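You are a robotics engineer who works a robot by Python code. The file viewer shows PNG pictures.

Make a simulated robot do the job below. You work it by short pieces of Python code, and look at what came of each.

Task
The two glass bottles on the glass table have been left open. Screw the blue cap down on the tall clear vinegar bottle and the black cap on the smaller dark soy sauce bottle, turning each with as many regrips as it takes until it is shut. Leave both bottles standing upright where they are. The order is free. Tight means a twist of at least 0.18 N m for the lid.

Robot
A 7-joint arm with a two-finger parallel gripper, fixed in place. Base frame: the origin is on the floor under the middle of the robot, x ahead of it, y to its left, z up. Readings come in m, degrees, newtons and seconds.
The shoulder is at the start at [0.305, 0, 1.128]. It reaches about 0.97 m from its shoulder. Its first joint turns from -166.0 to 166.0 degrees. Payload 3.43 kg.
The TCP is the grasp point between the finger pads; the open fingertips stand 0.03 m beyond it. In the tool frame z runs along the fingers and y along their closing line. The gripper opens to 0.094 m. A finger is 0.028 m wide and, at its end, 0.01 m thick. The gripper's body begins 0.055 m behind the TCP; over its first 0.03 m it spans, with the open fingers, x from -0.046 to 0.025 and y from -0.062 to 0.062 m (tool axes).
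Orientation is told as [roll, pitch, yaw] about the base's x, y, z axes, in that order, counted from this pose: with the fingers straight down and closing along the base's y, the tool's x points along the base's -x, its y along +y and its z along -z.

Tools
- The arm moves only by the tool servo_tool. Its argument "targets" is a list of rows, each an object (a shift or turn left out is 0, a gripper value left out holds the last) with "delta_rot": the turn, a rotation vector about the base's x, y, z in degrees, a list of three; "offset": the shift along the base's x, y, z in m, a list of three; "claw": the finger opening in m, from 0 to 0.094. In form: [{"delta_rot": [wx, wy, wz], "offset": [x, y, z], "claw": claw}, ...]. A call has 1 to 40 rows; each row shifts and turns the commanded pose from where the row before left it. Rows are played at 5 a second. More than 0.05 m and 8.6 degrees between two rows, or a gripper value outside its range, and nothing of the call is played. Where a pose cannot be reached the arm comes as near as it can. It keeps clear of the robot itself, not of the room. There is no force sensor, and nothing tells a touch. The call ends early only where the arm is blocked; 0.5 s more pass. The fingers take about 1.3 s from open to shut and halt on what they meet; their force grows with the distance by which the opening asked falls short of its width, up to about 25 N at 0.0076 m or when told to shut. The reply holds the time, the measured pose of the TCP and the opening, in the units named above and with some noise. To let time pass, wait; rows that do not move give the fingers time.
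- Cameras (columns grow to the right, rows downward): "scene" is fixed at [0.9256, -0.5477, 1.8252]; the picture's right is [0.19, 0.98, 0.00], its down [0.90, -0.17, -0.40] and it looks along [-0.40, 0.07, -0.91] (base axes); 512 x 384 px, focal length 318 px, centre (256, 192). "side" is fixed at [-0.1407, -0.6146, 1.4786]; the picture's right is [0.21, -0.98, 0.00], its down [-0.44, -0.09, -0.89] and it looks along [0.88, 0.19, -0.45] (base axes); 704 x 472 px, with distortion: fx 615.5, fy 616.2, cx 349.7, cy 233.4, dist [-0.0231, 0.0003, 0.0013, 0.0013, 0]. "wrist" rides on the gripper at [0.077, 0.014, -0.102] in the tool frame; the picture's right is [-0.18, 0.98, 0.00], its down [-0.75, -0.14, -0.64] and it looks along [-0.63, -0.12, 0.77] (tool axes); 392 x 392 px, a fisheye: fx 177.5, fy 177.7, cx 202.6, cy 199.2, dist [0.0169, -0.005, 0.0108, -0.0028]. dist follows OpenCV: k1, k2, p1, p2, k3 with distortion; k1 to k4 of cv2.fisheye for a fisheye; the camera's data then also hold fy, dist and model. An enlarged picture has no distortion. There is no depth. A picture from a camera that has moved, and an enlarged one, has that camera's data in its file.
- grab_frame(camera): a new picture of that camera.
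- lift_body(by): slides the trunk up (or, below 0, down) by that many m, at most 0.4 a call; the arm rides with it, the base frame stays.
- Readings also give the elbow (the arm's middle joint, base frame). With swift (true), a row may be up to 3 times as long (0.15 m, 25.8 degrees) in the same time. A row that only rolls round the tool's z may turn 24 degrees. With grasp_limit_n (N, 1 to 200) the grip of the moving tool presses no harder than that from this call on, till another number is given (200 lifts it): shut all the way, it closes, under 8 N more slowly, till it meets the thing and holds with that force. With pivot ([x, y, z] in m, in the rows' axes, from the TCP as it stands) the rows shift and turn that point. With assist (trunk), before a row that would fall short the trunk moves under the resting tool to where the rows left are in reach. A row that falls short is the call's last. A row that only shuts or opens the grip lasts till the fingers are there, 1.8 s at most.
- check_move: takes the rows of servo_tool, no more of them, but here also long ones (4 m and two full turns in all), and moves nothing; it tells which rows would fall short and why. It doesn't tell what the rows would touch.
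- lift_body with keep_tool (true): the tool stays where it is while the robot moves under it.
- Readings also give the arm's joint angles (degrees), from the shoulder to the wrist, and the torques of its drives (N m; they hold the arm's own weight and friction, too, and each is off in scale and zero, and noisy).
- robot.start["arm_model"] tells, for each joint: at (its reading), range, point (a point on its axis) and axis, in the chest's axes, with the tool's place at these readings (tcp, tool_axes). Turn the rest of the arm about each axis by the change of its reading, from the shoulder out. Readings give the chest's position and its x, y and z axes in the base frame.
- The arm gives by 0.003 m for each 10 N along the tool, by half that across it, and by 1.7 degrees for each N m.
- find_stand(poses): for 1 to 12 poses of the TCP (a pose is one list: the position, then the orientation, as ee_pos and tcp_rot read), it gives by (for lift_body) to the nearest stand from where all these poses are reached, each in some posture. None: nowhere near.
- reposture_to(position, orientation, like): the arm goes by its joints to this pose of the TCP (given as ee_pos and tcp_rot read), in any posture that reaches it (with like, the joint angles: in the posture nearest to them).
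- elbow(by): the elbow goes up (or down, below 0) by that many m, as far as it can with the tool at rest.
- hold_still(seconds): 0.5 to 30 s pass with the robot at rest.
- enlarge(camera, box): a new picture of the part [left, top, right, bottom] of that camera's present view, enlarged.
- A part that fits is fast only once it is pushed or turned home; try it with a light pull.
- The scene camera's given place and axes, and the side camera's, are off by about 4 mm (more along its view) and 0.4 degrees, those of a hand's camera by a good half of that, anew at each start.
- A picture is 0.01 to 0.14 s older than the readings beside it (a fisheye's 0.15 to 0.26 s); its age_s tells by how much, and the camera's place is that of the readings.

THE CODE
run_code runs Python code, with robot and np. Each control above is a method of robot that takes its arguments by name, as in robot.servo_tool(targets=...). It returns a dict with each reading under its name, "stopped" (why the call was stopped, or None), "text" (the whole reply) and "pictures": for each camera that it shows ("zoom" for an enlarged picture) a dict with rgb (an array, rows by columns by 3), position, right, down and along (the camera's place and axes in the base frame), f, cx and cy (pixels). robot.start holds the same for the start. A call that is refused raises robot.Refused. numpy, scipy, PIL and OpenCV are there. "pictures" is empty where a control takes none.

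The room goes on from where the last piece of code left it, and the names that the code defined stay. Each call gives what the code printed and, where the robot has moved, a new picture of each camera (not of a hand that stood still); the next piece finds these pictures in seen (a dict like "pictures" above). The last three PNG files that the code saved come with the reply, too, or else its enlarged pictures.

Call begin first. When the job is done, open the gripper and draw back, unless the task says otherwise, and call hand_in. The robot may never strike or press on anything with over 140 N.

Request:
begin()

```text
The code runs in /workdir/runs/start0.
t: 0.0
ee_pos: [0.2237, -0.4513, 1.222]
tcp_rot: [0.0, 0.1, 0.0]
opening: 0.0938
joint angles: [46.4, 117.5, 68.9, 100.3, 58.3, 103.4, 24.3]
joint torques: [1.68, 18.76, -10.57, -5.28, -0.15, -0.07, 0.14]
elbow: [0.5227, -0.2784, 1.3259]
trunk travel left (down, up): [-0.243, 0.247]
chest position: [0.3047, -0.0021, 1.1261]
chest axes: [[1.0, 0.0, -0.0012], [0.0, 1.0, 0.0007], [0.0012, -0.0007, 1.0]]
at 0 s; pictures: scene, wrist, side
```

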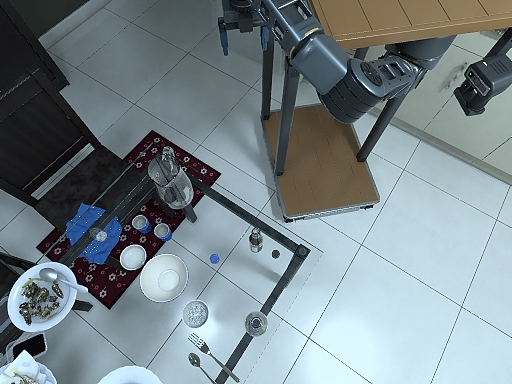

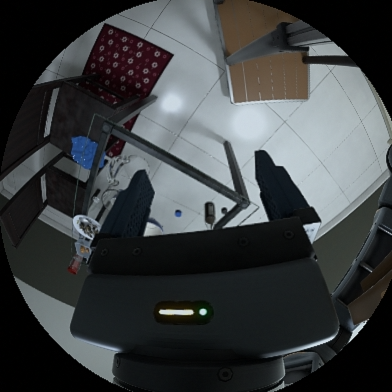

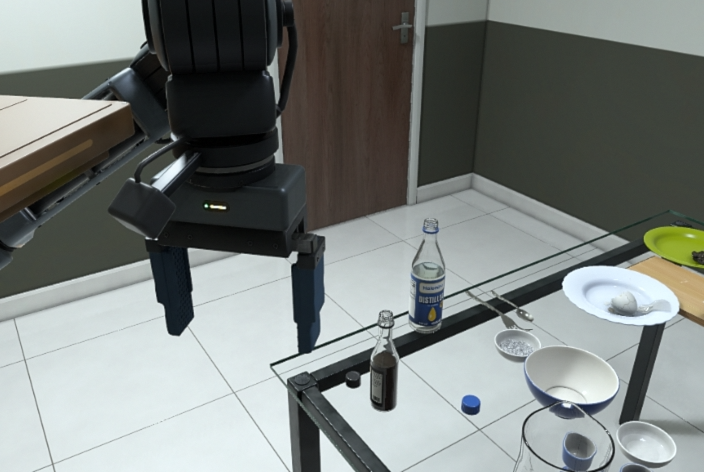

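```python
import pprint
s=robot.start
for k,v in s.items():
    if k!='pictures': print(k, v)
for c,p in s['pictures'].items():
    print(c,{k:v for k,v in p.items() if k!='rgb'})
r=robot.enlarge(camera='side',box=[320,200,520,440])
r2=robot.enlarge(camera='scene',box=[180,210,320,350])
print(r['text'])
print({k:v for k,v in r['pictures']['zoom'].items() if k!='rgb'})
```

```text
stopped None
text t: 0.0
ee_pos: [0.2237, -0.4513, 1.222]
tcp_rot: [0.0, 0.1, 0.0]
opening: 0.0938
joint angles: [46.4, 117.5, 68.9, 100.3, 58.3, 103.4, 24.3]
joint torques: [1.68, 18.76, -10.57, -5.28, -0.15, -0.07, 0.14]
elbow: [0.5227, -0.2784, 1.3259]
trunk travel left (down, up): [-0.243, 0.247]
chest position: [0.3047, -0.0021, 1.1261]
chest axes: [[1.0, 0.0, -0.0012], [0.0, 1.0, 0.0007], [0.0012, -0.0007, 1.0]]
t 0.0
ee_pos [0.2237, -0.4513, 1.222]
tcp_rot [0.0, 0.1, 0.0]
opening 0.0938
joint angles [46.4, 117.5, 68.9, 100.3, 58.3, 103.4, 24.3]
joint torques [1.68, 18.76, -10.57, -5.28, -0.15, -0.07, 0.14]
elbow [0.5227, -0.2784, 1.3259]
trunk travel left (down, up) [-0.243, 0.247]
chest position [0.3047, -0.0021, 1.1261]
chest axes [[1.0, 0.0, -0.0012], [0.0, 1.0, 0.0007], [0.0012, -0.0007, 1.0]]
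arm_model {'at': [46.37, 117.48, 68.86, 100.32, 58.29, 103.39, 24.28], 'range': [[-164.0, 164.0], [-84.0, 124.0], [-147.0, 147.0], [2.0, 147.0], [-164.0, 164.0], [-115.0, 115.0], [-172.0, 172.0]], 'point': [[-0.0014, 0.0009, 0.1012], [-0.0013, 0.0008, 0.0012], [0.0726, -0.0767, 0.0571], [0.2142, -0.2781, 0.2001], [0.1308, -0.352, 0.2465], [-0.0847, -0.4491, 0.3027], [-0.0847, -0.4492, 0.2327]], 'axis': [[0.0012, -0.0007, -1.0], [-0.7238, -0.6901, -0.0003], [0.6116, -0.6417, 0.4627], [0.037, -0.561, -0.827], [-0.8871, -0.3995, 0.2314], [0.4109, -0.9117, 0.0013], [0.0006, -0.0011, -1.0]], 'slides': [False, False, False, False, False, False, False], 'tcp': [-0.0846, -0.4493, 0.0977], 'tool_axes': [[-1.0, 0.0002, -0.0006], [0.0002, 1.0, -0.0011], [0.0006, -0.0011, -1.0]]}
scene {'position': array([ 0.9256, -0.5477,  1.8252]), 'right': array([0.1853, 0.9827, 0.    ]), 'down': array([ 0.8989, -0.1695, -0.4039]), 'along': array([-0.3969,  0.0749, -0.9148]), 'f': 318.3, 'cx': 256.0, 'cy': 192.0, 'age_s': 0.031}
wrist {'position': array([ 0.1467, -0.436 ,  1.3252]), 'right': array([1.84e-01, 9.83e-01, 3.00e-04]), 'down': array([ 0.7543, -0.1414,  0.6411]), 'along': array([ 0.6302, -0.1177, -0.7674]), 'f': 177.5, 'cx': 202.6, 'cy': 199.2, 'fy': 177.7, 'dist': array([ 0.0169, -0.005 ,  0.0108, -0.0028]), 'model': 'fisheye', 'age_s': 0.178}
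side {'position': array([-0.1407, -0.6146,  1.4786]), 'right': array([ 0.2084, -0.978 ,  0.    ]), 'down': array([-0.4368, -0.0931, -0.8947]), 'along': array([ 0.8751,  0.1865, -0.4466]), 'f': 615.5, 'cx': 349.7, 'cy': 233.4, 'fy': 616.2, 'dist': array([-0.0231,  0.0003,  0.0013,  0.0013,  0.    ]), 'model': 'radial', 'age_s': 0.02}
1.97 times; it has an f, cx and cy of its own
{'position': array([-0.1407, -0.6146,  1.4786]), 'right': array([ 0.2084, -0.978 ,  0.    ]), 'down': array([-0.4368, -0.0931, -0.8947]), 'along': array([ 0.8751,  0.1865, -0.4466]), 'f': 1213.4, 'cx': 213.2, 'cy': 65.8, 'age_s': 0.02}
at 0 s; pictures: 002_zoom.png, 003_zoom.png
```

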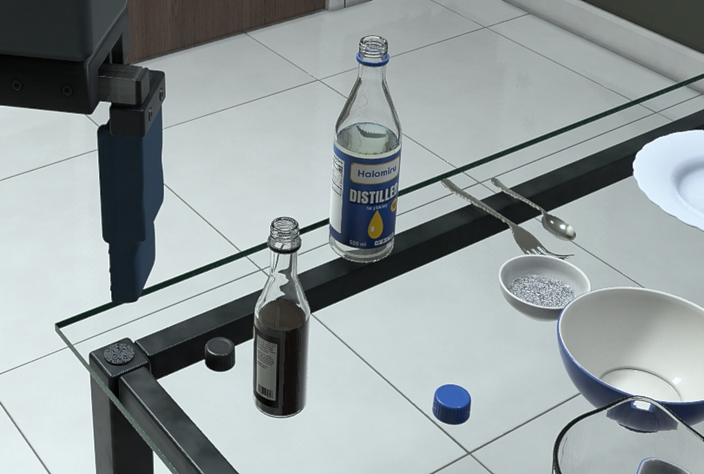

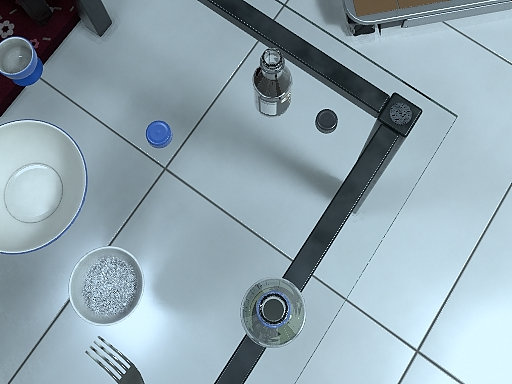

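```python
import cv2
from PIL import Image
from scipy.spatial.transform import Rotation as R
def ray(p,u,v):
    if p.get('model')=='fisheye':
        K=np.array([[p['f'],0,p['cx']],[0,p['fy'],p['cy']],[0,0,1.]])
        x,y=cv2.fisheye.undistortPoints(np.array([[[u,v]]],float),K,np.array(p['dist'],float))[0,0]
    elif p.get('model')=='radial':
        K=np.array([[p['f'],0,p['cx']],[0,p['fy'],p['cy']],[0,0,1.]])
        x,y=cv2.undistortPoints(np.array([[[u,v]]],float),K,np.array(p['dist'],float))[0,0]
    else:
        x=(u-p['cx'])/p['f'];y=(v-p['cy'])/p['f']
    d=x*np.array(p['right'])+y*np.array(p['down'])+np.array(p['along'])
    return np.array(p['position']),d/np.linalg.norm(d)
def proj(p,X):
    X=np.atleast_2d(X)-p['position']
    c=np.stack([X@p['right'],X@p['down'],X@p['along']],1)
    if p.get('model')=='fisheye':
        K=np.array([[p['f'],0,p['cx']],[0,p['fy'],p['cy']],[0,0,1.]])
        return cv2.fisheye.projectPoints(c[None],np.zeros(3),np.zeros(3),K,np.array(p['dist'],float))[0][0]
    if p.get('model')=='radial':
        K=np.array([[p['f'],0,p['cx']],[0,p['fy'],p['cy']],[0,0,1.]])
        return cv2.projectPoints(c,np.zeros(3),np.zeros(3),K,np.array(p['dist'],float))[0][:,0]
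    return np.stack([p['cx']+p['f']*c[:,0]/c[:,2],p['cy']+p['f']*c[:,1]/c[:,2]],1)
def tri(rays):
    A=np.zeros((3,3));b=np.zeros(3)
    for o,d in rays:
        M=np.eye(3)-np.outer(d,d);A+=M;b+=M@o
    X=np.linalg.solve(A,b)
    return X,[np.linalg.norm(np.cross(X-o,d)) for o,d in rays]
def atz(p,u,v,z):
    o,d=ray(p,u,v);return o+d*(z-o[2])/d[2]
z1=r['pictures']['zoom'];z2=r2['pictures']['zoom']
for n,a,b in [('vin top',(373,43),(274,309)),('soy top',(285,225),(272,58)),('blue top',(452,396),(158,133)),('black top',(220,347),(326,119)),('corner',(56,324),(457,116))]:
    print(n,tri([ray(z1,*a),ray(z2,*b)]))
def zoom(cam,box):
    return robot.enlarge(camera=cam,box=[float(b) for b in box])['pictures']['zoom']
za=zoom('side',[335,300,435,420]); zb=zoom('side',[380,205,480,285]); zc=zoom('side',[430,365,510,435])
```

```text
vin top (array([ 0.90435043, -0.54431956,  0.9853929 ]), [np.float64(0.002059080792512061), np.float64(0.00205908079251235)])
soy top (array([ 0.66113204, -0.50020703,  0.93387851]), [np.float64(0.0019362452444455368), np.float64(0.0019362452444455852)])
blue top (array([ 0.67892163, -0.64451809,  0.76891253]), [np.float64(0.00227995166209779), np.float64(0.0022799516620978792)])
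black top (array([ 0.70013196, -0.44017601,  0.76920285]), [np.float64(0.0014344466995588581), np.float64(0.0014344466995587896)])
corner (array([ 0.72272124, -0.27765363,  0.75050779]), [np.float64(0.001477447216391225), np.float64(0.0014774472163912437)])
at 0 s; pictures: 004_zoom.png, 005_zoom.png, 006_zoom.png
```

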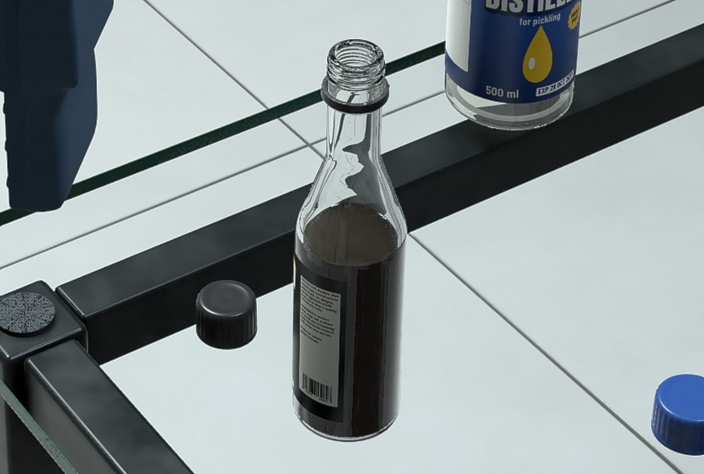

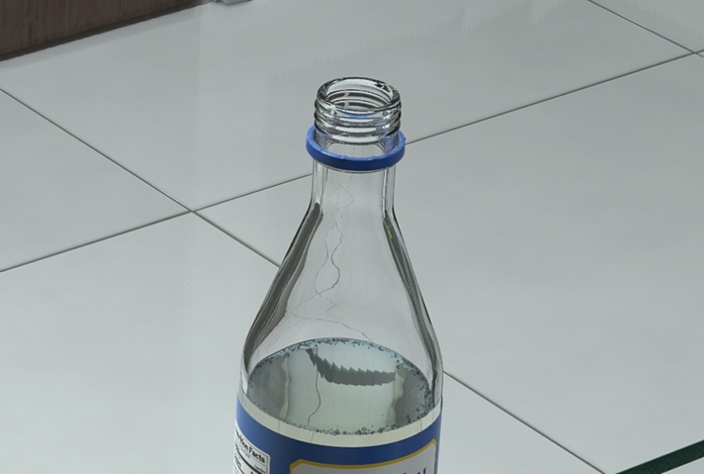

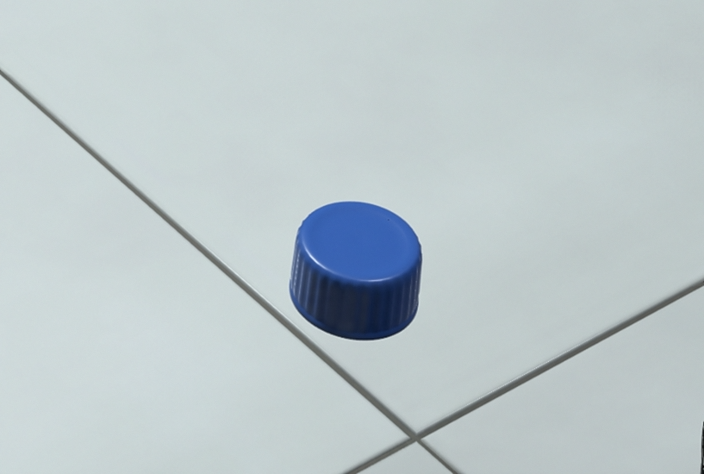

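```python
print(robot.find_stand(poses=[[0.904,-0.544,1.005,0,0,0]])['text'])
print(robot.find_stand(poses=[[0.661,-0.5,0.96,0,0,0],[0.70,-0.44,0.782,0,0,0],[0.679,-0.6445,0.782,0,0,0]])['text'])
print(robot.check_move(targets=[{'offset':[0.68,-0.093,-0.1]},{'offset':[0,0,-0.117]}])['text'])
print(robot.check_move(targets=[{'offset':[0.44,0,-0.1]},{'offset':[0.036,0.01,-0.34]}])['text'])
zf=zoom('side',[100,180,360,370]); zw=zoom('wrist',[80,100,330,300])
```

```text
by: None
by: None
would fall short: row 1, 2 (row 1: the arm is stretched; short by 0.093 m and 0.0 degrees; no clear posture reaches the last pose from here; it does with the tool turned by [-21.0, -21.0, 0.0] degrees about the base axes; with assist the robot looks for a place from which the rows are in reach)
every row is in reach
at 0 s; pictures: scene, wrist, side, 011_zoom.png, 012_zoom.png
```

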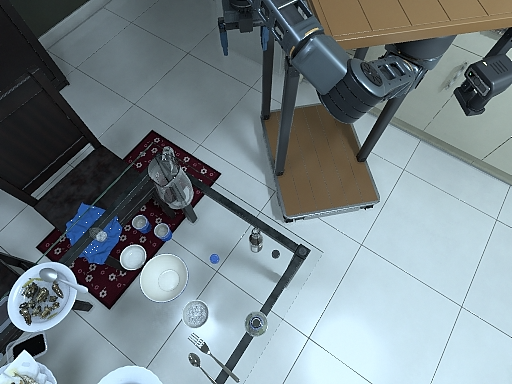

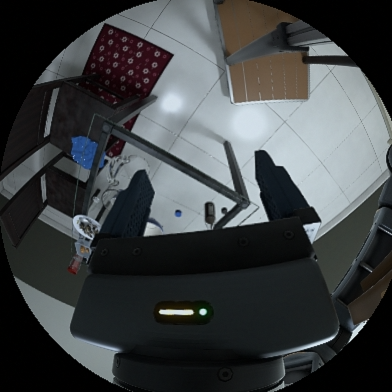

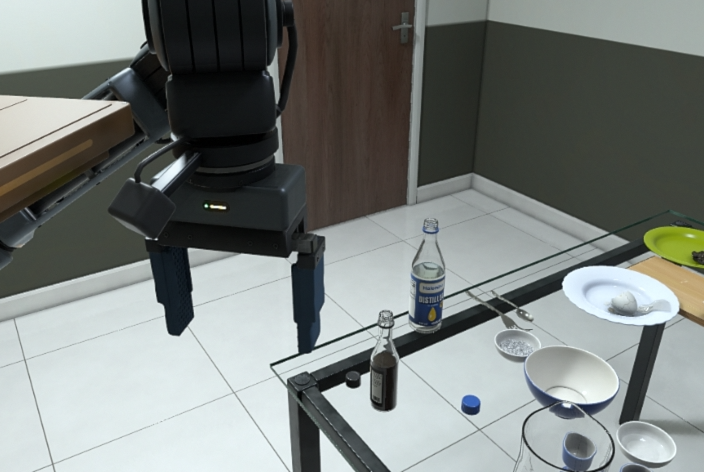

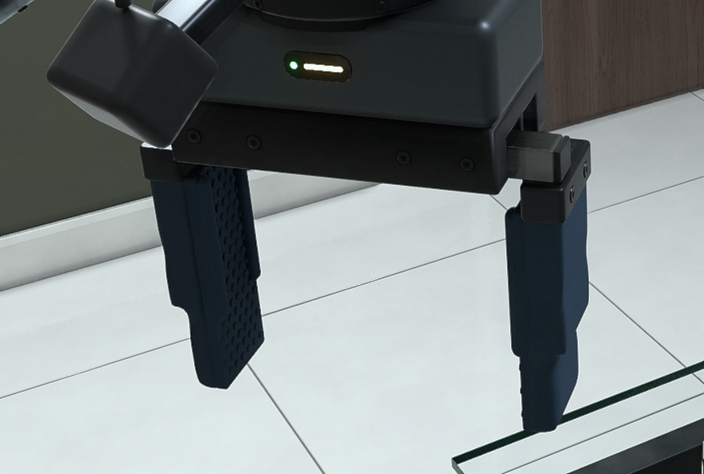

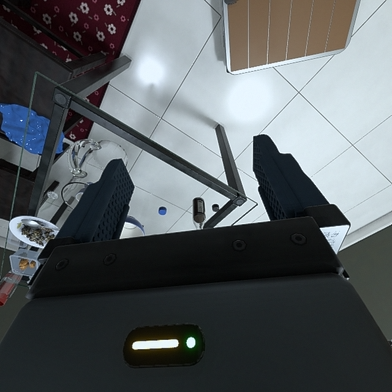

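```python
for p in [[0.661,-0.5,0.96,0,0,0],[0.70,-0.44,0.782,0,0,0],[0.679,-0.6445,0.782,0,0,0],[0.679,-0.6445,0.80,0,0,0]]:
    print(p,robot.find_stand(poses=[p])['text'])
am=robot.start['arm_model']
P0=np.array(am['point']);A0=np.array(am['axis']);A0/=np.linalg.norm(A0,axis=1)[:,None];Q0=np.array(am['at']);RNG=np.array(am['range'])
T0=np.array(am['tcp']);TA0=np.array(am['tool_axes']).T
def fk(q,chest=np.array([0.3047,-0.0021,1.1261])):
    Rm=np.eye(3);t=np.zeros(3);pts=[];axs=[]
    for i in range(7):
        pts.append(Rm@P0[i]+t+chest);axs.append(Rm@A0[i])
        Ri=R.from_rotvec(A0[i]*np.radians(q[i]-Q0[i])).as_matrix()
        t=Rm@(P0[i]-Ri@P0[i])+t;Rm=Rm@Ri
    return Rm@T0+t+chest,Rm@TA0,np.array(pts),np.array(axs)
print(fk(Q0)[:2])
zs=zoom('scene',[90,120,250,300]); zs2=zoom('side',[470,260,704,472])
```

```text
[0.661, -0.5, 0.96, 0, 0, 0] by: 0.0
[0.7, -0.44, 0.782, 0, 0, 0] by: 0.0
[0.679, -0.6445, 0.782, 0, 0, 0] by: None
[0.679, -0.6445, 0.8, 0, 0, 0] by: None
(array([ 0.2201, -0.4514,  1.2238]), array([[-1.0e+00,  2.0e-04,  6.0e-04],
       [ 2.0e-04,  1.0e+00, -1.1e-03],
       [-6.0e-04, -1.1e-03, -1.0e+00]]))
at 0 s; pictures: scene, wrist, side, 018_zoom.png, 019_zoom.png
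```

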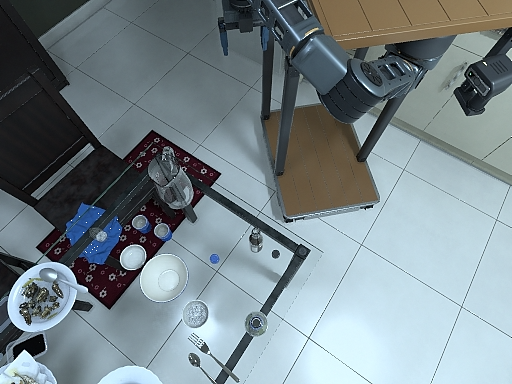

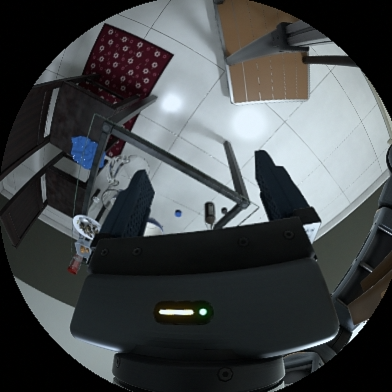

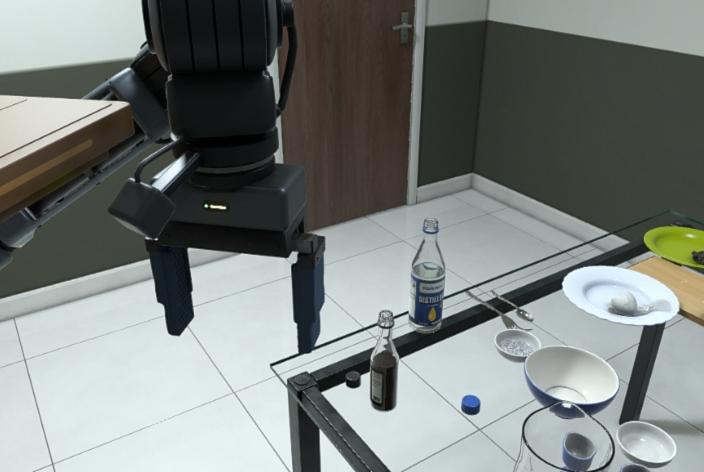

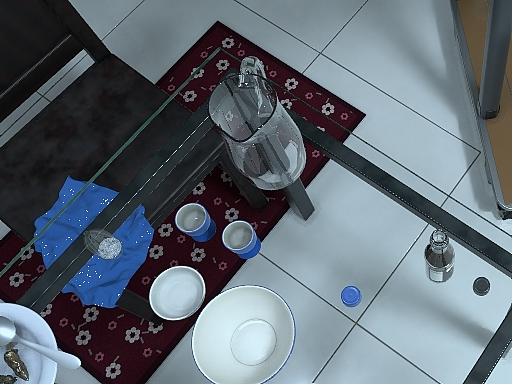

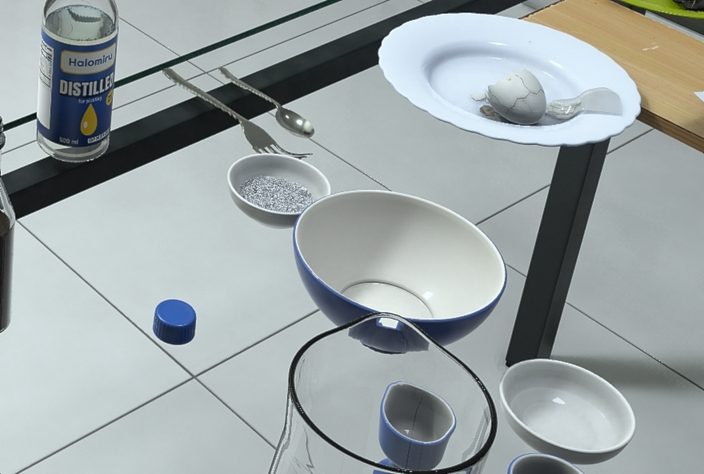

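```python
zs_=zs; print('jug rim',tri([ray(zs,243,104),ray(zs2,392,392)]))
print('bowl rim',tri([ray(zs,244,337),ray(zs2,400,262)]))
R0=np.diag([-1.,1,-1])
def rpy2R(rpy): return R.from_euler('xyz',rpy,degrees=True).as_matrix()@R0
def R2rpy(M): return R.from_matrix(M@R0).as_euler('xyz',degrees=True)
def Rz(a): return R.from_euler('z',a,degrees=True).as_matrix()
def Ry(a): return R.from_euler('y',a,degrees=True).as_matrix()
class S: pass
st=S(); st.p=np.array(robot.start['ee_pos']); st.R=rpy2R([0,0,0]); st.last=robot.start
LOG=[]
def show(r):
    print('t',r['t'],'pos',r['ee_pos'],'rot',r['tcp_rot'],'open',r['opening'],'stop',r['stopped'],'| err mm',np.round((np.array(r['ee_pos'])-st.p)*1000,1),'rot err',np.round(R.from_matrix(rpy2R(r['tcp_rot'])@st.R.T).as_rotvec(degrees=True),2))
    print('   q',r['joint angles'],'tau',r['joint torques'],'chest z',r['chest position'][2])
def rows_to(p,M,step=0.03,astep=6,n=None,p0=None,M0=None):
    p0=st.p if p0 is None else p0; M0=st.R if M0 is None else M0
    dp=np.array(p)-p0; dr=R.from_matrix(M@M0.T).as_rotvec(degrees=True)
    if n is None: n=max(1,int(np.ceil(np.linalg.norm(dp)/step-1e-9)),int(np.ceil(np.linalg.norm(dr)/astep-1e-9)))
    return [{'offset':(dp/n).tolist(),'delta_rot':(dr/n).tolist()} for i in range(n)]
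def play(rows,quiet=False,**kw):
    for i in range(0,len(rows),40):
        ch=rows[i:i+40]
        r=robot.servo_tool(targets=ch,**kw)
        for w in ch:
            st.p=st.p+np.array(w.get('offset',[0,0,0])); st.R=R.from_rotvec(w.get('delta_rot',[0,0,0]),degrees=True).as_matrix()@st.R
        st.last=r; LOG.append((st.p.copy(),st.R.copy(),{k:v for k,v in r.items() if k!='pictures'}))
        if r['stopped'] or 'short' in r['text']:
            print('!!',r['text']); show(r); raise RuntimeError('stopped')
    if not quiet: show(r)
    return r
def go(p,M=None,step=0.03,astep=6,n=None,quiet=False,**kw):
    return play(rows_to(p,st.R if M is None else M,step,astep,n),quiet=quiet,**kw)
def chk(p,M=None):
    return robot.check_move(targets=rows_to(p,st.R if M is None else M,0.05,8.5))['text']
def claw(w,**kw): return play([{'claw':w}],**kw)
print(chk([0.62,-0.47,1.12]))
r=go([0.62,-0.47,1.12])
print(r['text'])
```

```text
jug rim (array([ 0.4206661 , -0.7445648 ,  0.96032253]), [np.float64(0.004201378703381086), np.float64(0.004201378703381193)])
bowl rim (array([ 0.71984908, -0.8029351 ,  0.81111819]), [np.float64(0.0037313029705511565), np.float64(0.003731302970551169)])
every row is in reach
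t 4.0 pos [0.6176, -0.469, 1.1235] rot [0.0, 0.1, 0.0] open 0.0938 stop None | err mm [-2.4  1.   3.5] rot err [0.  0.1 0. ]
   q [13.1, 104.8, 76.8, 89.1, 74.9, 103.0, 74.3] tau [2.61, 23.62, -11.88, -3.45, -0.2, 0.01, 0.26] chest z 1.128
t: 4.0
ee_pos: [0.6176, -0.469, 1.1235]
tcp_rot: [0.0, 0.1, 0.0]
opening: 0.0938
joint angles: [13.1, 104.8, 76.8, 89.1, 74.9, 103.0, 74.3]
joint torques: [2.61, 23.62, -11.88, -3.45, -0.2, 0.01, 0.26]
elbow: [0.6732, -0.1265, 1.241]
joints allow a turn about the tool's z of: [100.0, -140.0]
trunk travel left (down, up): [-0.243, 0.247]
chest position: [0.3056, -0.0003, 1.128]
chest axes: [[1.0, 0.0001, -0.0015], [-0.0001, 1.0, 0.0005], [0.0015, -0.0005, 1.0]]
at 4 s; pictures: scene, wrist, side
```

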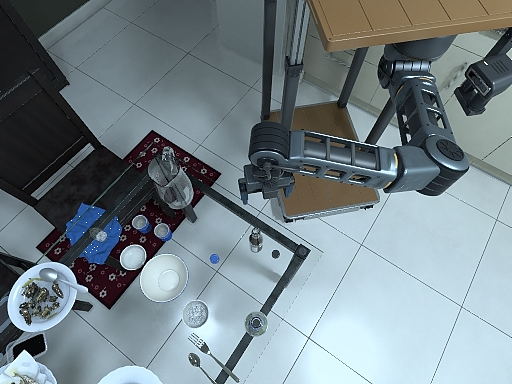

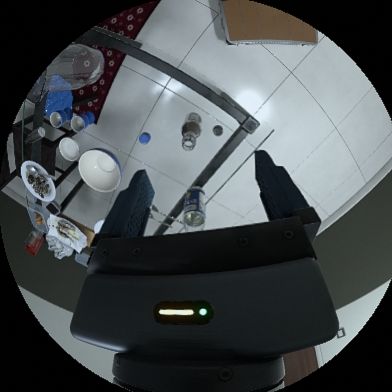

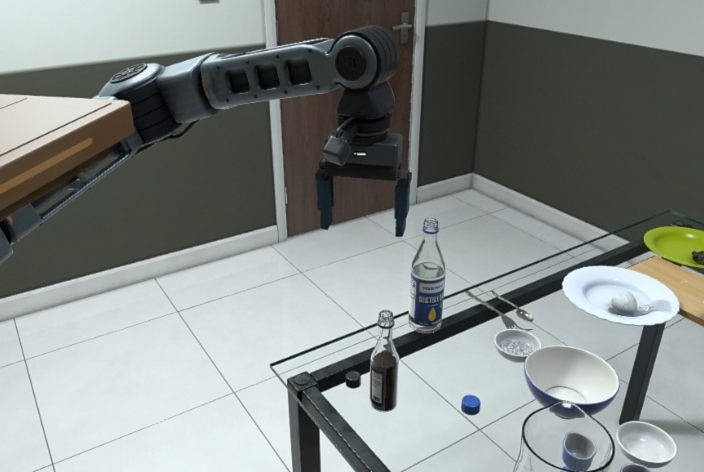

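```python
def sample(n=6):
    rs=[robot.hold_still(seconds=0.5) for i in range(n)]
    P=np.array([x['ee_pos'] for x in rs]);T=np.array([x['joint torques'] for x in rs]);Q=np.array([x['joint angles'] for x in rs]);E=np.array([x['tcp_rot'] for x in rs]);C=np.array([x['chest position'] for x in rs])
    return P,E,Q,T,C
np.set_printoptions(precision=4,suppress=True,linewidth=160)
P,E,Q,T,C=sample(12)
print(P.mean(0),P.std(0));print(E.mean(0),E.std(0));print(Q.mean(0),Q.std(0));print(T.mean(0),T.std(0));print(C.mean(0),C.std(0))
print(P)
g=robot.grab_frame(camera='wrist');print(g.keys(),g['text'])
for i in range(4):
    g=robot.grab_frame(camera='wrist');print(g['pictures']['wrist']['position'],g['pictures']['wrist']['along'])
zw=zoom('wrist',[130,90,240,200])
print({k:v for k,v in zw.items() if k!='rgb'},zw['rgb'].shape)
```

```text
[ 0.6176 -0.4691  1.1235] [0. 0. 0.]
[0.075 0.2   0.   ] [0.0433 0.     0.    ]
[ 13.1 104.8  76.8  89.1  74.9 103.   74.3] [0. 0. 0. 0. 0. 0. 0.]
[  1.9008  23.95   -11.8108  -3.1708  -0.1658  -0.0625   0.18  ] [0.1611 0.3105 0.2979 0.2806 0.025  0.0374 0.0406]
[ 0.3057 -0.0004  1.128 ] [0. 0. 0.]
[[ 0.6176 -0.4692  1.1235]
 [ 0.6176 -0.4691  1.1235]
 [ 0.6176 -0.4691  1.1235]
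 [ 0.6176 -0.4691  1.1235]
 [ 0.6176 -0.4691  1.1235]
 [ 0.6176 -0.4691  1.1235]
 [ 0.6176 -0.4691  1.1235]
 [ 0.6176 -0.4691  1.1235]
 [ 0.6176 -0.4691  1.1235]
 [ 0.6176 -0.4691  1.1235]
 [ 0.6176 -0.4691  1.1235]
 [ 0.6176 -0.4691  1.1235]]
dict_keys(['stopped', 'text', 'taken', 'pictures']) taken
[ 0.5412 -0.4536  1.2258] [ 0.6289 -0.1173 -0.7686]
[ 0.5412 -0.4536  1.2258] [ 0.6289 -0.1173 -0.7686]
[ 0.5412 -0.4536  1.2258] [ 0.6289 -0.1173 -0.7686]
[ 0.5412 -0.4536  1.2258] [ 0.6289 -0.1173 -0.7686]
{'position': array([ 0.5412, -0.4536,  1.2258]), 'right': array([0.1838, 0.9829, 0.0004]), 'down': array([ 0.7554, -0.1416,  0.6397]), 'along': array([ 0.6289, -0.1173, -0.7686]), 'f': 521.4, 'cx': 261.8, 'cy': 389.4, 'age_s': 0.168} (392, 392, 3)
at 10 s; pictures: scene, wrist, side, 041_zoom.png
```

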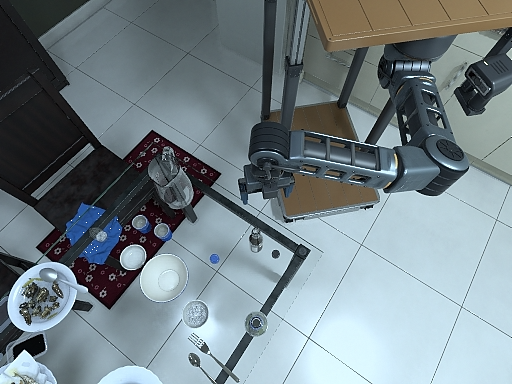

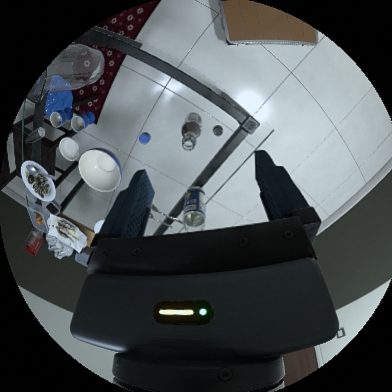

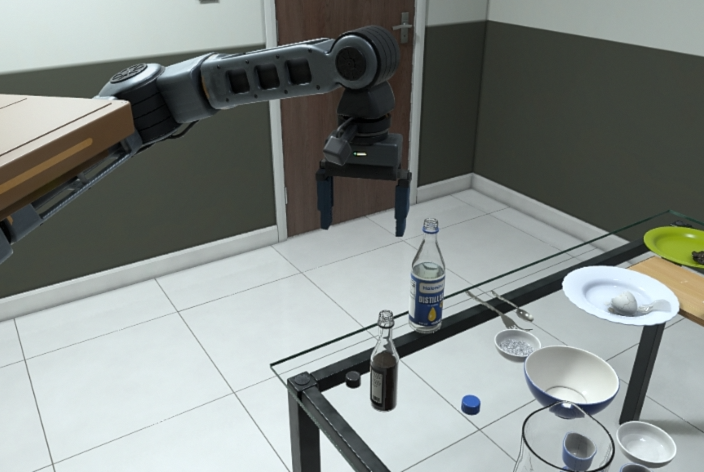

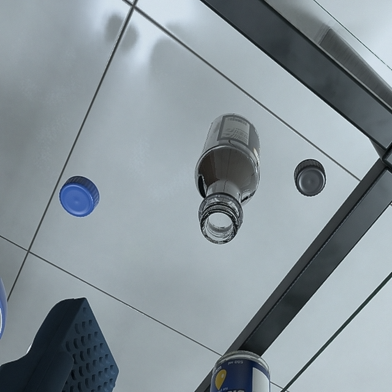

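```python
st.p=np.array([0.6176,-0.4691,1.1235])
def wzoom(X,half=33,cam='wrist'):
    g=robot.grab_frame(camera=cam)['pictures'][cam]
    u,v=proj(g,X)[0]
    H,W=g['rgb'].shape[:2]
    hw=half*W/H if cam!='wrist' else half
    return zoom(cam,[max(0,u-hw),max(0,v-half),min(W,u+hw),min(H,v+half)])
def montage(ims,name,cols=None,scale=1):
    ims=[np.ascontiguousarray(i['rgb'] if isinstance(i,dict) else i) for i in ims]
    if scale!=1: ims=[cv2.resize(i,None,fx=scale,fy=scale,interpolation=cv2.INTER_CUBIC) for i in ims]
    cols=cols or len(ims); h=max(i.shape[0] for i in ims);w=max(i.shape[1] for i in ims)
    rows=(len(ims)+cols-1)//cols
    out=np.zeros((rows*h,cols*w,3),np.uint8)
    for k,i in enumerate(ims): out[(k//cols)*h:(k//cols)*h+i.shape[0],(k%cols)*w:(k%cols)*w+i.shape[1]]=i
    Image.fromarray(out).save(name)
SOY=np.array([0.661,-0.500,0.934])
V={}
r=go([0.661,-0.500,1.05]); r=go([0.661,-0.500,0.995])
robot.hold_still(seconds=0.6)
V[0]=wzoom(SOY)
for yaw in [-80,90,180]:
    # via intermediate so that the way is unambiguous
    cur=R2rpy(st.R)[2]
    rows=[{'delta_rot':[0,0,(yaw-cur)/12]} for i in range(12)]
    print(robot.check_move(targets=rows)['text'])
    r=play(rows); robot.hold_still(seconds=0.6)
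    V[yaw]=wzoom(SOY)
montage([V[k] for k in V],'m.png',2,1.5)
```

```text
t 11.4 pos [0.6598, -0.4996, 1.0493] rot [0.1, 0.2, 0.0] open 0.0938 stop None | err mm [-1.2  0.4 -0.7] rot err [ 0.1  0.2 -0. ]
   q [15.7, 99.2, 82.8, 82.2, 81.6, 98.4, 81.0] tau [1.98, 26.03, -12.14, -2.25, -0.07, -0.19, 0.15] chest z 1.128
t 12.4 pos [0.6603, -0.5001, 0.9944] rot [0.1, 0.1, 0.0] open 0.0938 stop None | err mm [-0.7 -0.1 -0.6] rot err [ 0.1  0.1 -0. ]
   q [15.1, 95.4, 86.0, 84.3, 85.0, 94.5, 80.3] tau [1.72, 26.64, -12.64, -1.74, -0.2, -0.09, 0.17] chest z 1.128
every row is in reach
t 16.0 pos [0.6601, -0.4984, 0.9933] rot [0.0, 0.2, -79.9] open 0.0938 stop None | err mm [-0.9  1.6 -1.7] rot err [0.2  0.03 0.1 ]
   q [15.2, 94.5, 84.9, 84.4, 86.0, 95.7, 160.0] tau [1.42, 26.6, -12.13, -1.3, -0.2, -0.1, 0.16] chest z 1.128
every row is in reach
t 19.5 pos [0.6611, -0.4993, 0.993] rot [0.3, 0.0, 90.1] open 0.0938 stop None | err mm [ 0.1  0.7 -2. ] rot err [-0.   0.3  0.1]
   q [14.9, 98.0, 89.1, 84.3, 82.0, 91.6, -9.4] tau [2.03, 26.49, -12.51, -2.44, -0.21, -0.08, 0.25] chest z 1.1275
every row is in reach
t 22.8 pos [0.659, -0.5009, 0.9926] rot [-0.3, 0.2, -179.9] open 0.0938 stop None | err mm [-2.  -0.9 -2.4] rot err [ 0.3 -0.2  0.1]
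   q [15.2, 101.5, 93.2, 84.4, 78.5, 88.2, -99.2] tau [2.03, 25.79, -12.3, -2.52, -0.21, -0.15, 0.16] chest z 1.1252
at 23 s; pictures: scene, wrist, side, m.png
```

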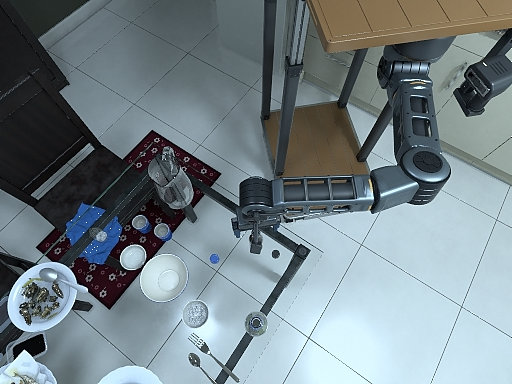

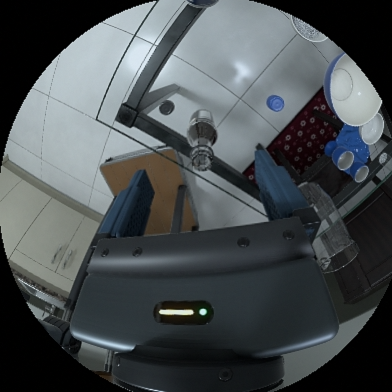

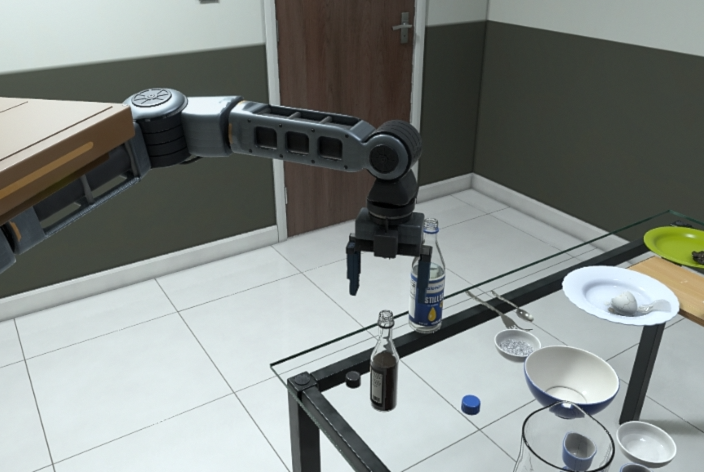

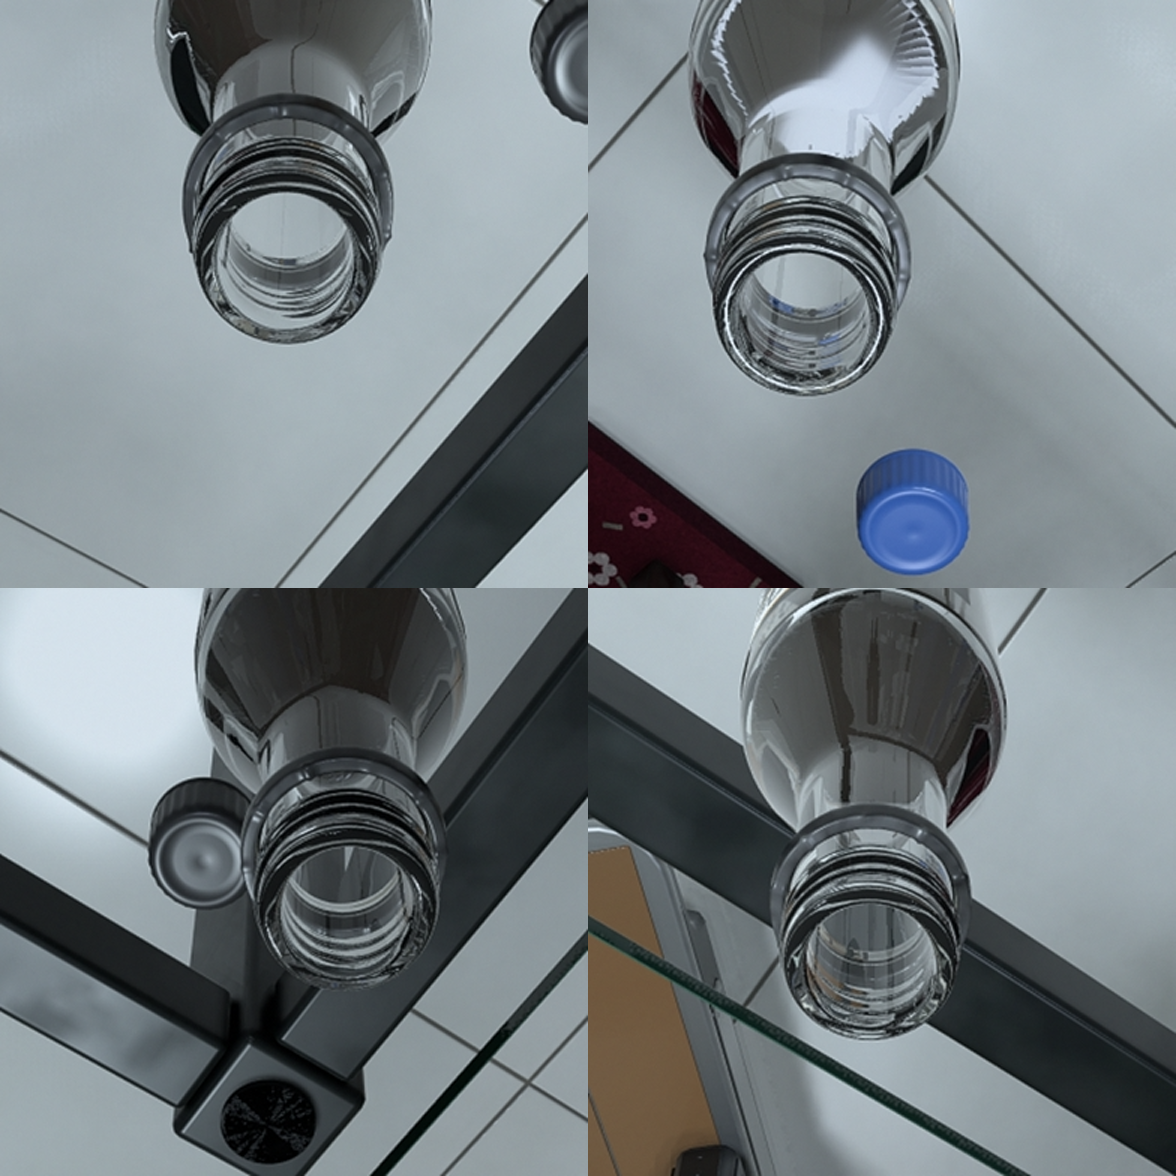

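```python
def mp(u,v,k,cols=2,scale=1.5,w=392,h=392):
    return ((u+0.5)/scale-0.5-(k%cols)*w,(v+0.5)/scale-0.5-(k//cols)*h)
obs=[(V[0],mp(287.5,260,0)),(V[-80],mp(803.5,317,1)),(V[90],mp(347,911,2)),(V[180],mp(871,964,3))]
X,res=tri([ray(p,*uv) for p,uv in obs]);print(X,np.array(res)*1000)
for p,uv in obs: print(p['f'],p['position'],atz(p,*uv,X[2]), np.array(uv)-proj(p,X)[0])
def circ(c,rad,n=60):
    a=np.linspace(0,2*np.pi,n);return np.array(c)+rad*np.stack([np.cos(a),np.sin(a),0*a],1)
def overlay(p,curves,scale=2,cols=[(255,0,0),(0,255,0),(255,255,0),(0,255,255),(255,0,255)]):
    im=cv2.resize(np.ascontiguousarray(p['rgb']),None,fx=scale,fy=scale,interpolation=cv2.INTER_CUBIC)
    for i,c in enumerate(curves):
        uv=(proj(p,c)+0.5)*scale-0.5
        for u,v in uv: cv2.circle(im,(int(round(u)),int(round(v))),1,cols[i%len(cols)],-1)
    return im
print('black',tri([ray(V[90],*mp(197,857,2)),ray(zw,311,181)]))
print('blue',tri([ray(V[-80],*mp(913,529,1)),ray(zw,77,199)]))
montage([overlay(p,[circ(X,0.0088),circ(X,0.011)],1.5) for p,uv in obs],'m.png',2)
```

```text
[ 0.6535 -0.4987  0.9371] [0.776  1.8149 1.3727 1.4254]
968.4 [ 0.5847 -0.4844  1.0956] [ 0.6531 -0.4994  0.9371] [-4.2538 -1.4149]
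970.0 [ 0.6611 -0.421   1.0959] [ 0.6518 -0.4992  0.9371] [-9.7604  3.0062]
966.8 [ 0.6471 -0.5757  1.0955] [ 0.6549 -0.4988  0.9371] [-7.6024  0.9805]
966.8 [ 0.7366 -0.5141  1.0947] [ 0.6544 -0.4975  0.9371] [-7.2805 -2.997 ]
black (array([ 0.6946, -0.4391,  0.7716]), [np.float64(0.0007910738010679344), np.float64(0.0007910738010678636)])
blue (array([ 0.669 , -0.6375,  0.7797]), [np.float64(0.0003749902377255625), np.float64(0.00037499023772556575)])
at 23 s; pictures: m.png
```

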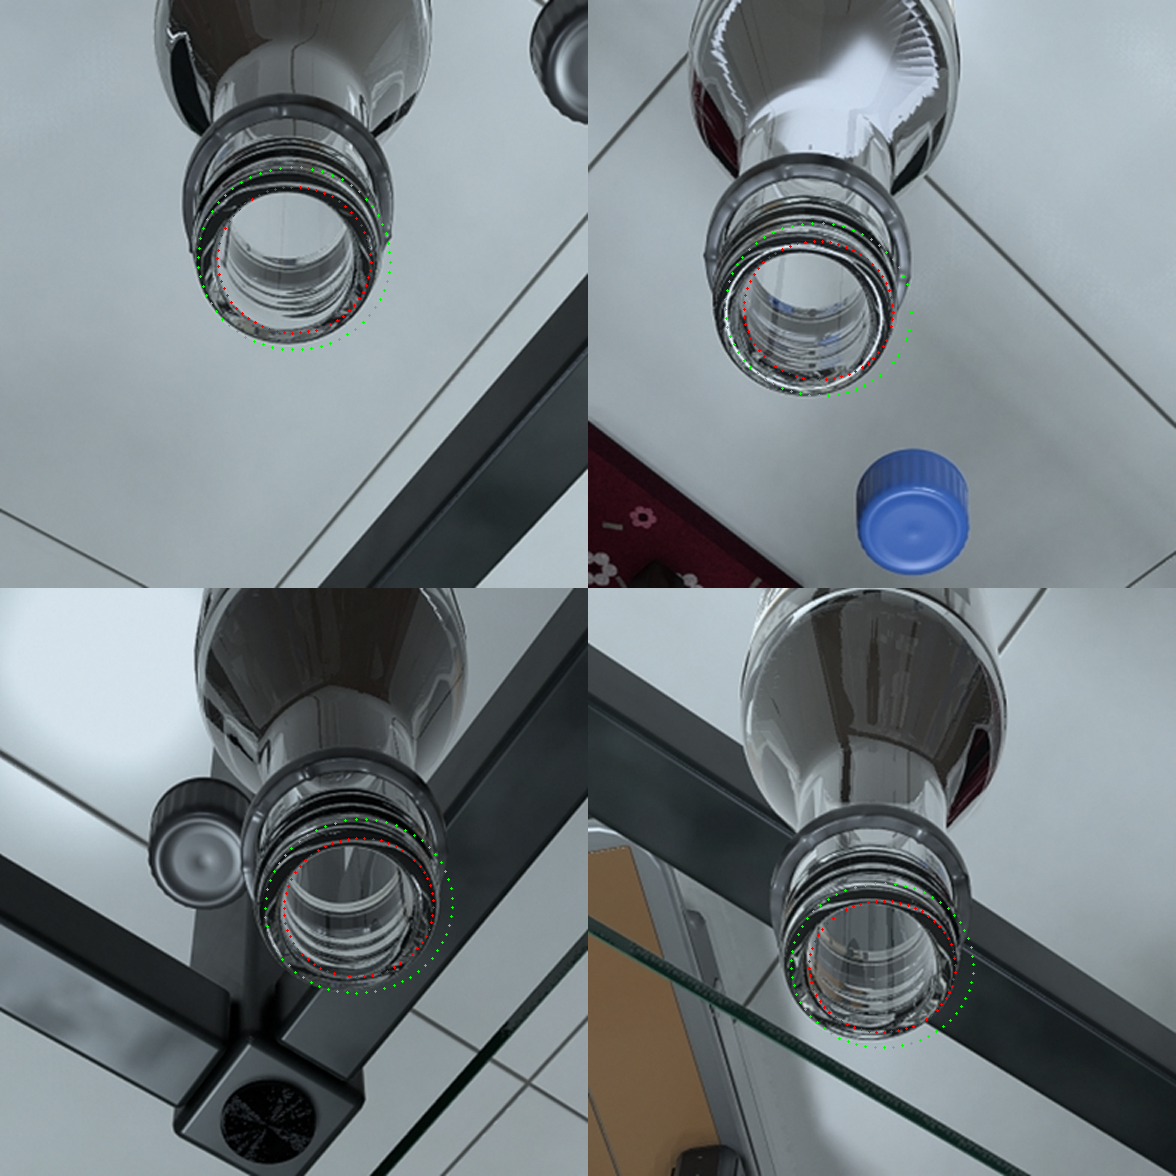

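```python
SOY=np.array([0.6535,-0.4987,0.936]); BLK=np.array([0.6946,-0.4391,0.770]); BLU=np.array([0.671,-0.640,0.771]); VIN=np.array([0.897,-0.543,0.987])
def ori(psi,th): return Rz(psi)@Ry(th)@R0
def uvec(psi): return np.array([np.cos(np.radians(psi)),np.sin(np.radians(psi)),0])
CAL=[]  # (name, picture, reading)
def snap(names,pts):
    rr=robot.hold_still(seconds=0.6); out=[]
    for n,X in zip(names,pts):
        p=wzoom(X); CAL.append([n,p,rr,None]); out.append(p)
    return out
r=go([0.6946,-0.4391,1.02])
ims=snap(['blk','soy','blu'],[BLK,SOY,BLU])
r=go([0.6946,-0.4391,1.02],ori(55,0))
ims+=snap(['blk'],[BLK])
tg=BLK+uvec(55)*0.10+[0,0,0.17]
print(chk(tg,ori(55,35)))
r=go([tg[0],tg[1],1.02],ori(55,35))
ims+=snap(['blk','soy'],[BLK,SOY])
montage(ims,'m.png',3,1)
```

```text
t 24.6 pos [0.6931, -0.4401, 1.0191] rot [-0.2, 0.2, -180.0] open 0.0938 stop None | err mm [-1.5 -1.  -0.9] rot err [ 0.2 -0.2  0. ]
   q [6.0, 103.8, 90.7, 90.3, 76.5, 89.3, -96.1] tau [2.37, 24.34, -11.45, -3.42, -0.18, -0.01, 0.18] chest z 1.1252
t 29.7 pos [0.6957, -0.4383, 1.0172] rot [0.2, 0.0, 54.9] open 0.0938 stop None | err mm [ 1.1  0.8 -2.8] rot err [ 0.11  0.16 -0.1 ]
   q [6.2, 97.7, 84.2, 89.8, 82.2, 95.9, 28.2] tau [2.24, 25.0, -12.08, -2.84, -0.17, -0.18, 0.11] chest z 1.1258
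every row is in reach
t 32.5 pos [0.7543, -0.3547, 1.0171] rot [-0.2, 34.9, 54.9] open 0.0938 stop None | err mm [ 2.3  2.5 -2.9] rot err [-0.01 -0.19  0.01]
   q [-14.3, 81.5, 71.7, 93.5, 72.5, 84.2, 45.6] tau [1.62, 23.96, -11.67, 0.16, -0.58, -0.52, 0.22] chest z 1.1257
at 33 s; pictures: scene, wrist, side, m.png
```

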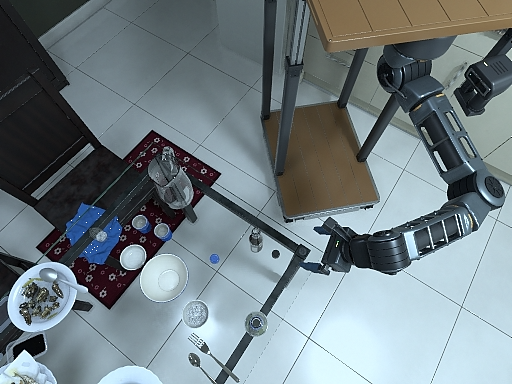

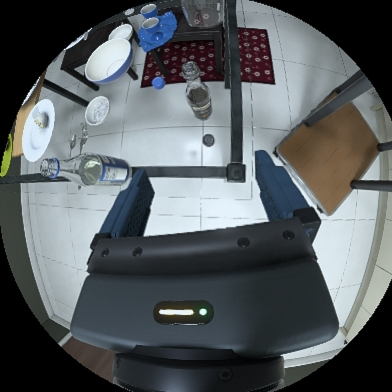

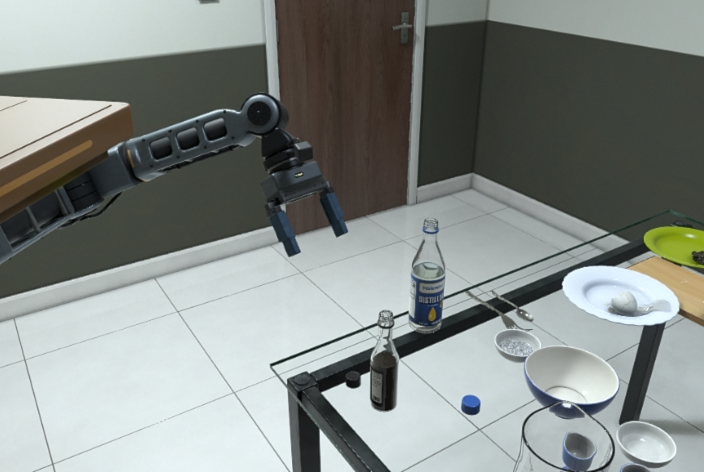

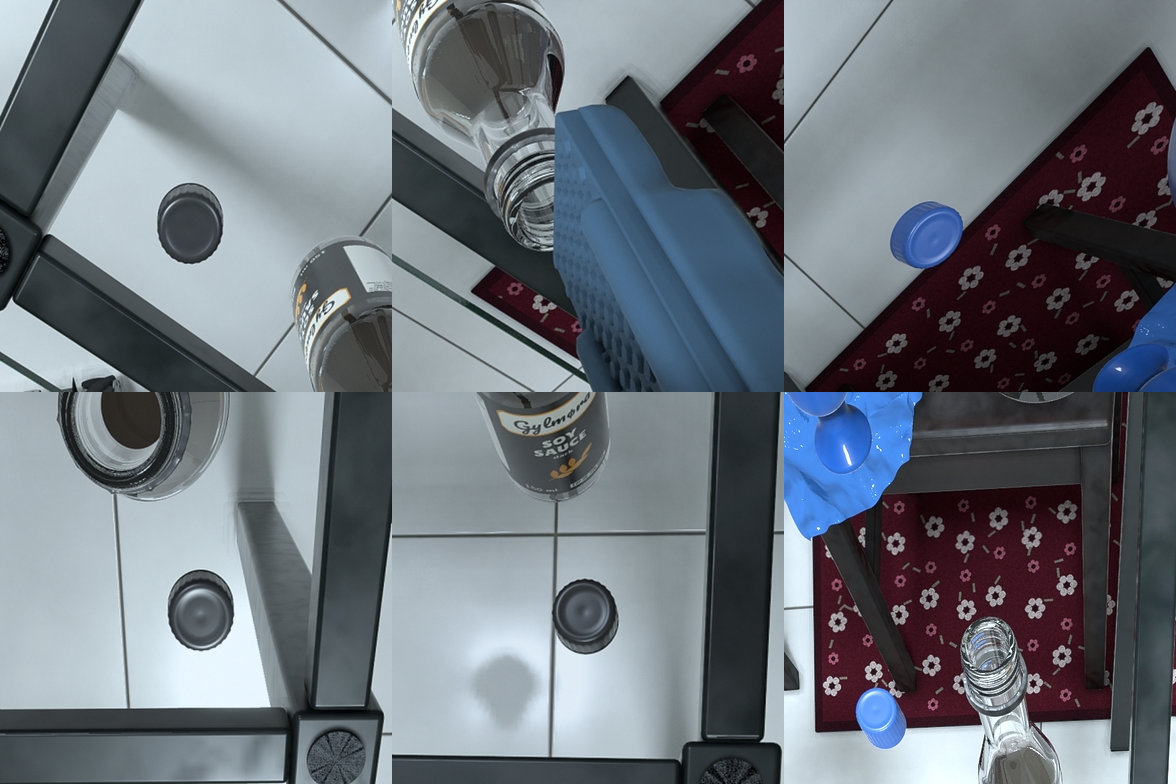

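```python
M=ori(55,35); ax=M[:,2]
GR=np.array([BLK[0],BLK[1],0.752+0.0326+0.002])+uvec(55)*0.008
r=go(GR-ax*0.16)
r=claw(0.06,quiet=True)
ims=snap(['blk','soy'],[BLK,SOY])
r=go(GR-ax*0.08)
ims+=snap(['blk'],[BLK])
montage(ims,'m.png',3,1)
zs=zoom('side',[270,230,450,420])
Image.fromarray(zs['rgb']).save('s.png')
```

```text
t 34.5 pos [0.7541, -0.3562, 0.9142] rot [0.0, 35.0, 54.9] open 0.0938 stop None | err mm [ 2.3  1.2 -3.5] rot err [ 0.  -0.  -0.1]
   q [-15.7, 73.8, 78.6, 93.5, 79.2, 79.1, 50.2] tau [1.59, 24.02, -12.32, 1.57, -0.6, -0.47, 0.2] chest z 1.1257
t 37.0 pos [0.7256, -0.3954, 0.8495] rot [0.0, 35.2, 55.1] open 0.0599 stop None | err mm [ 0.1 -0.4 -2.6] rot err [-0.16  0.11  0.1 ]
   q [-12.2, 69.2, 83.3, 92.9, 84.7, 73.4, 49.0] tau [3.05, 23.46, -12.34, 2.03, -0.58, -0.6, 0.14] chest z 1.1258
at 38 s; pictures: scene, wrist, side, m.png, s.png
```

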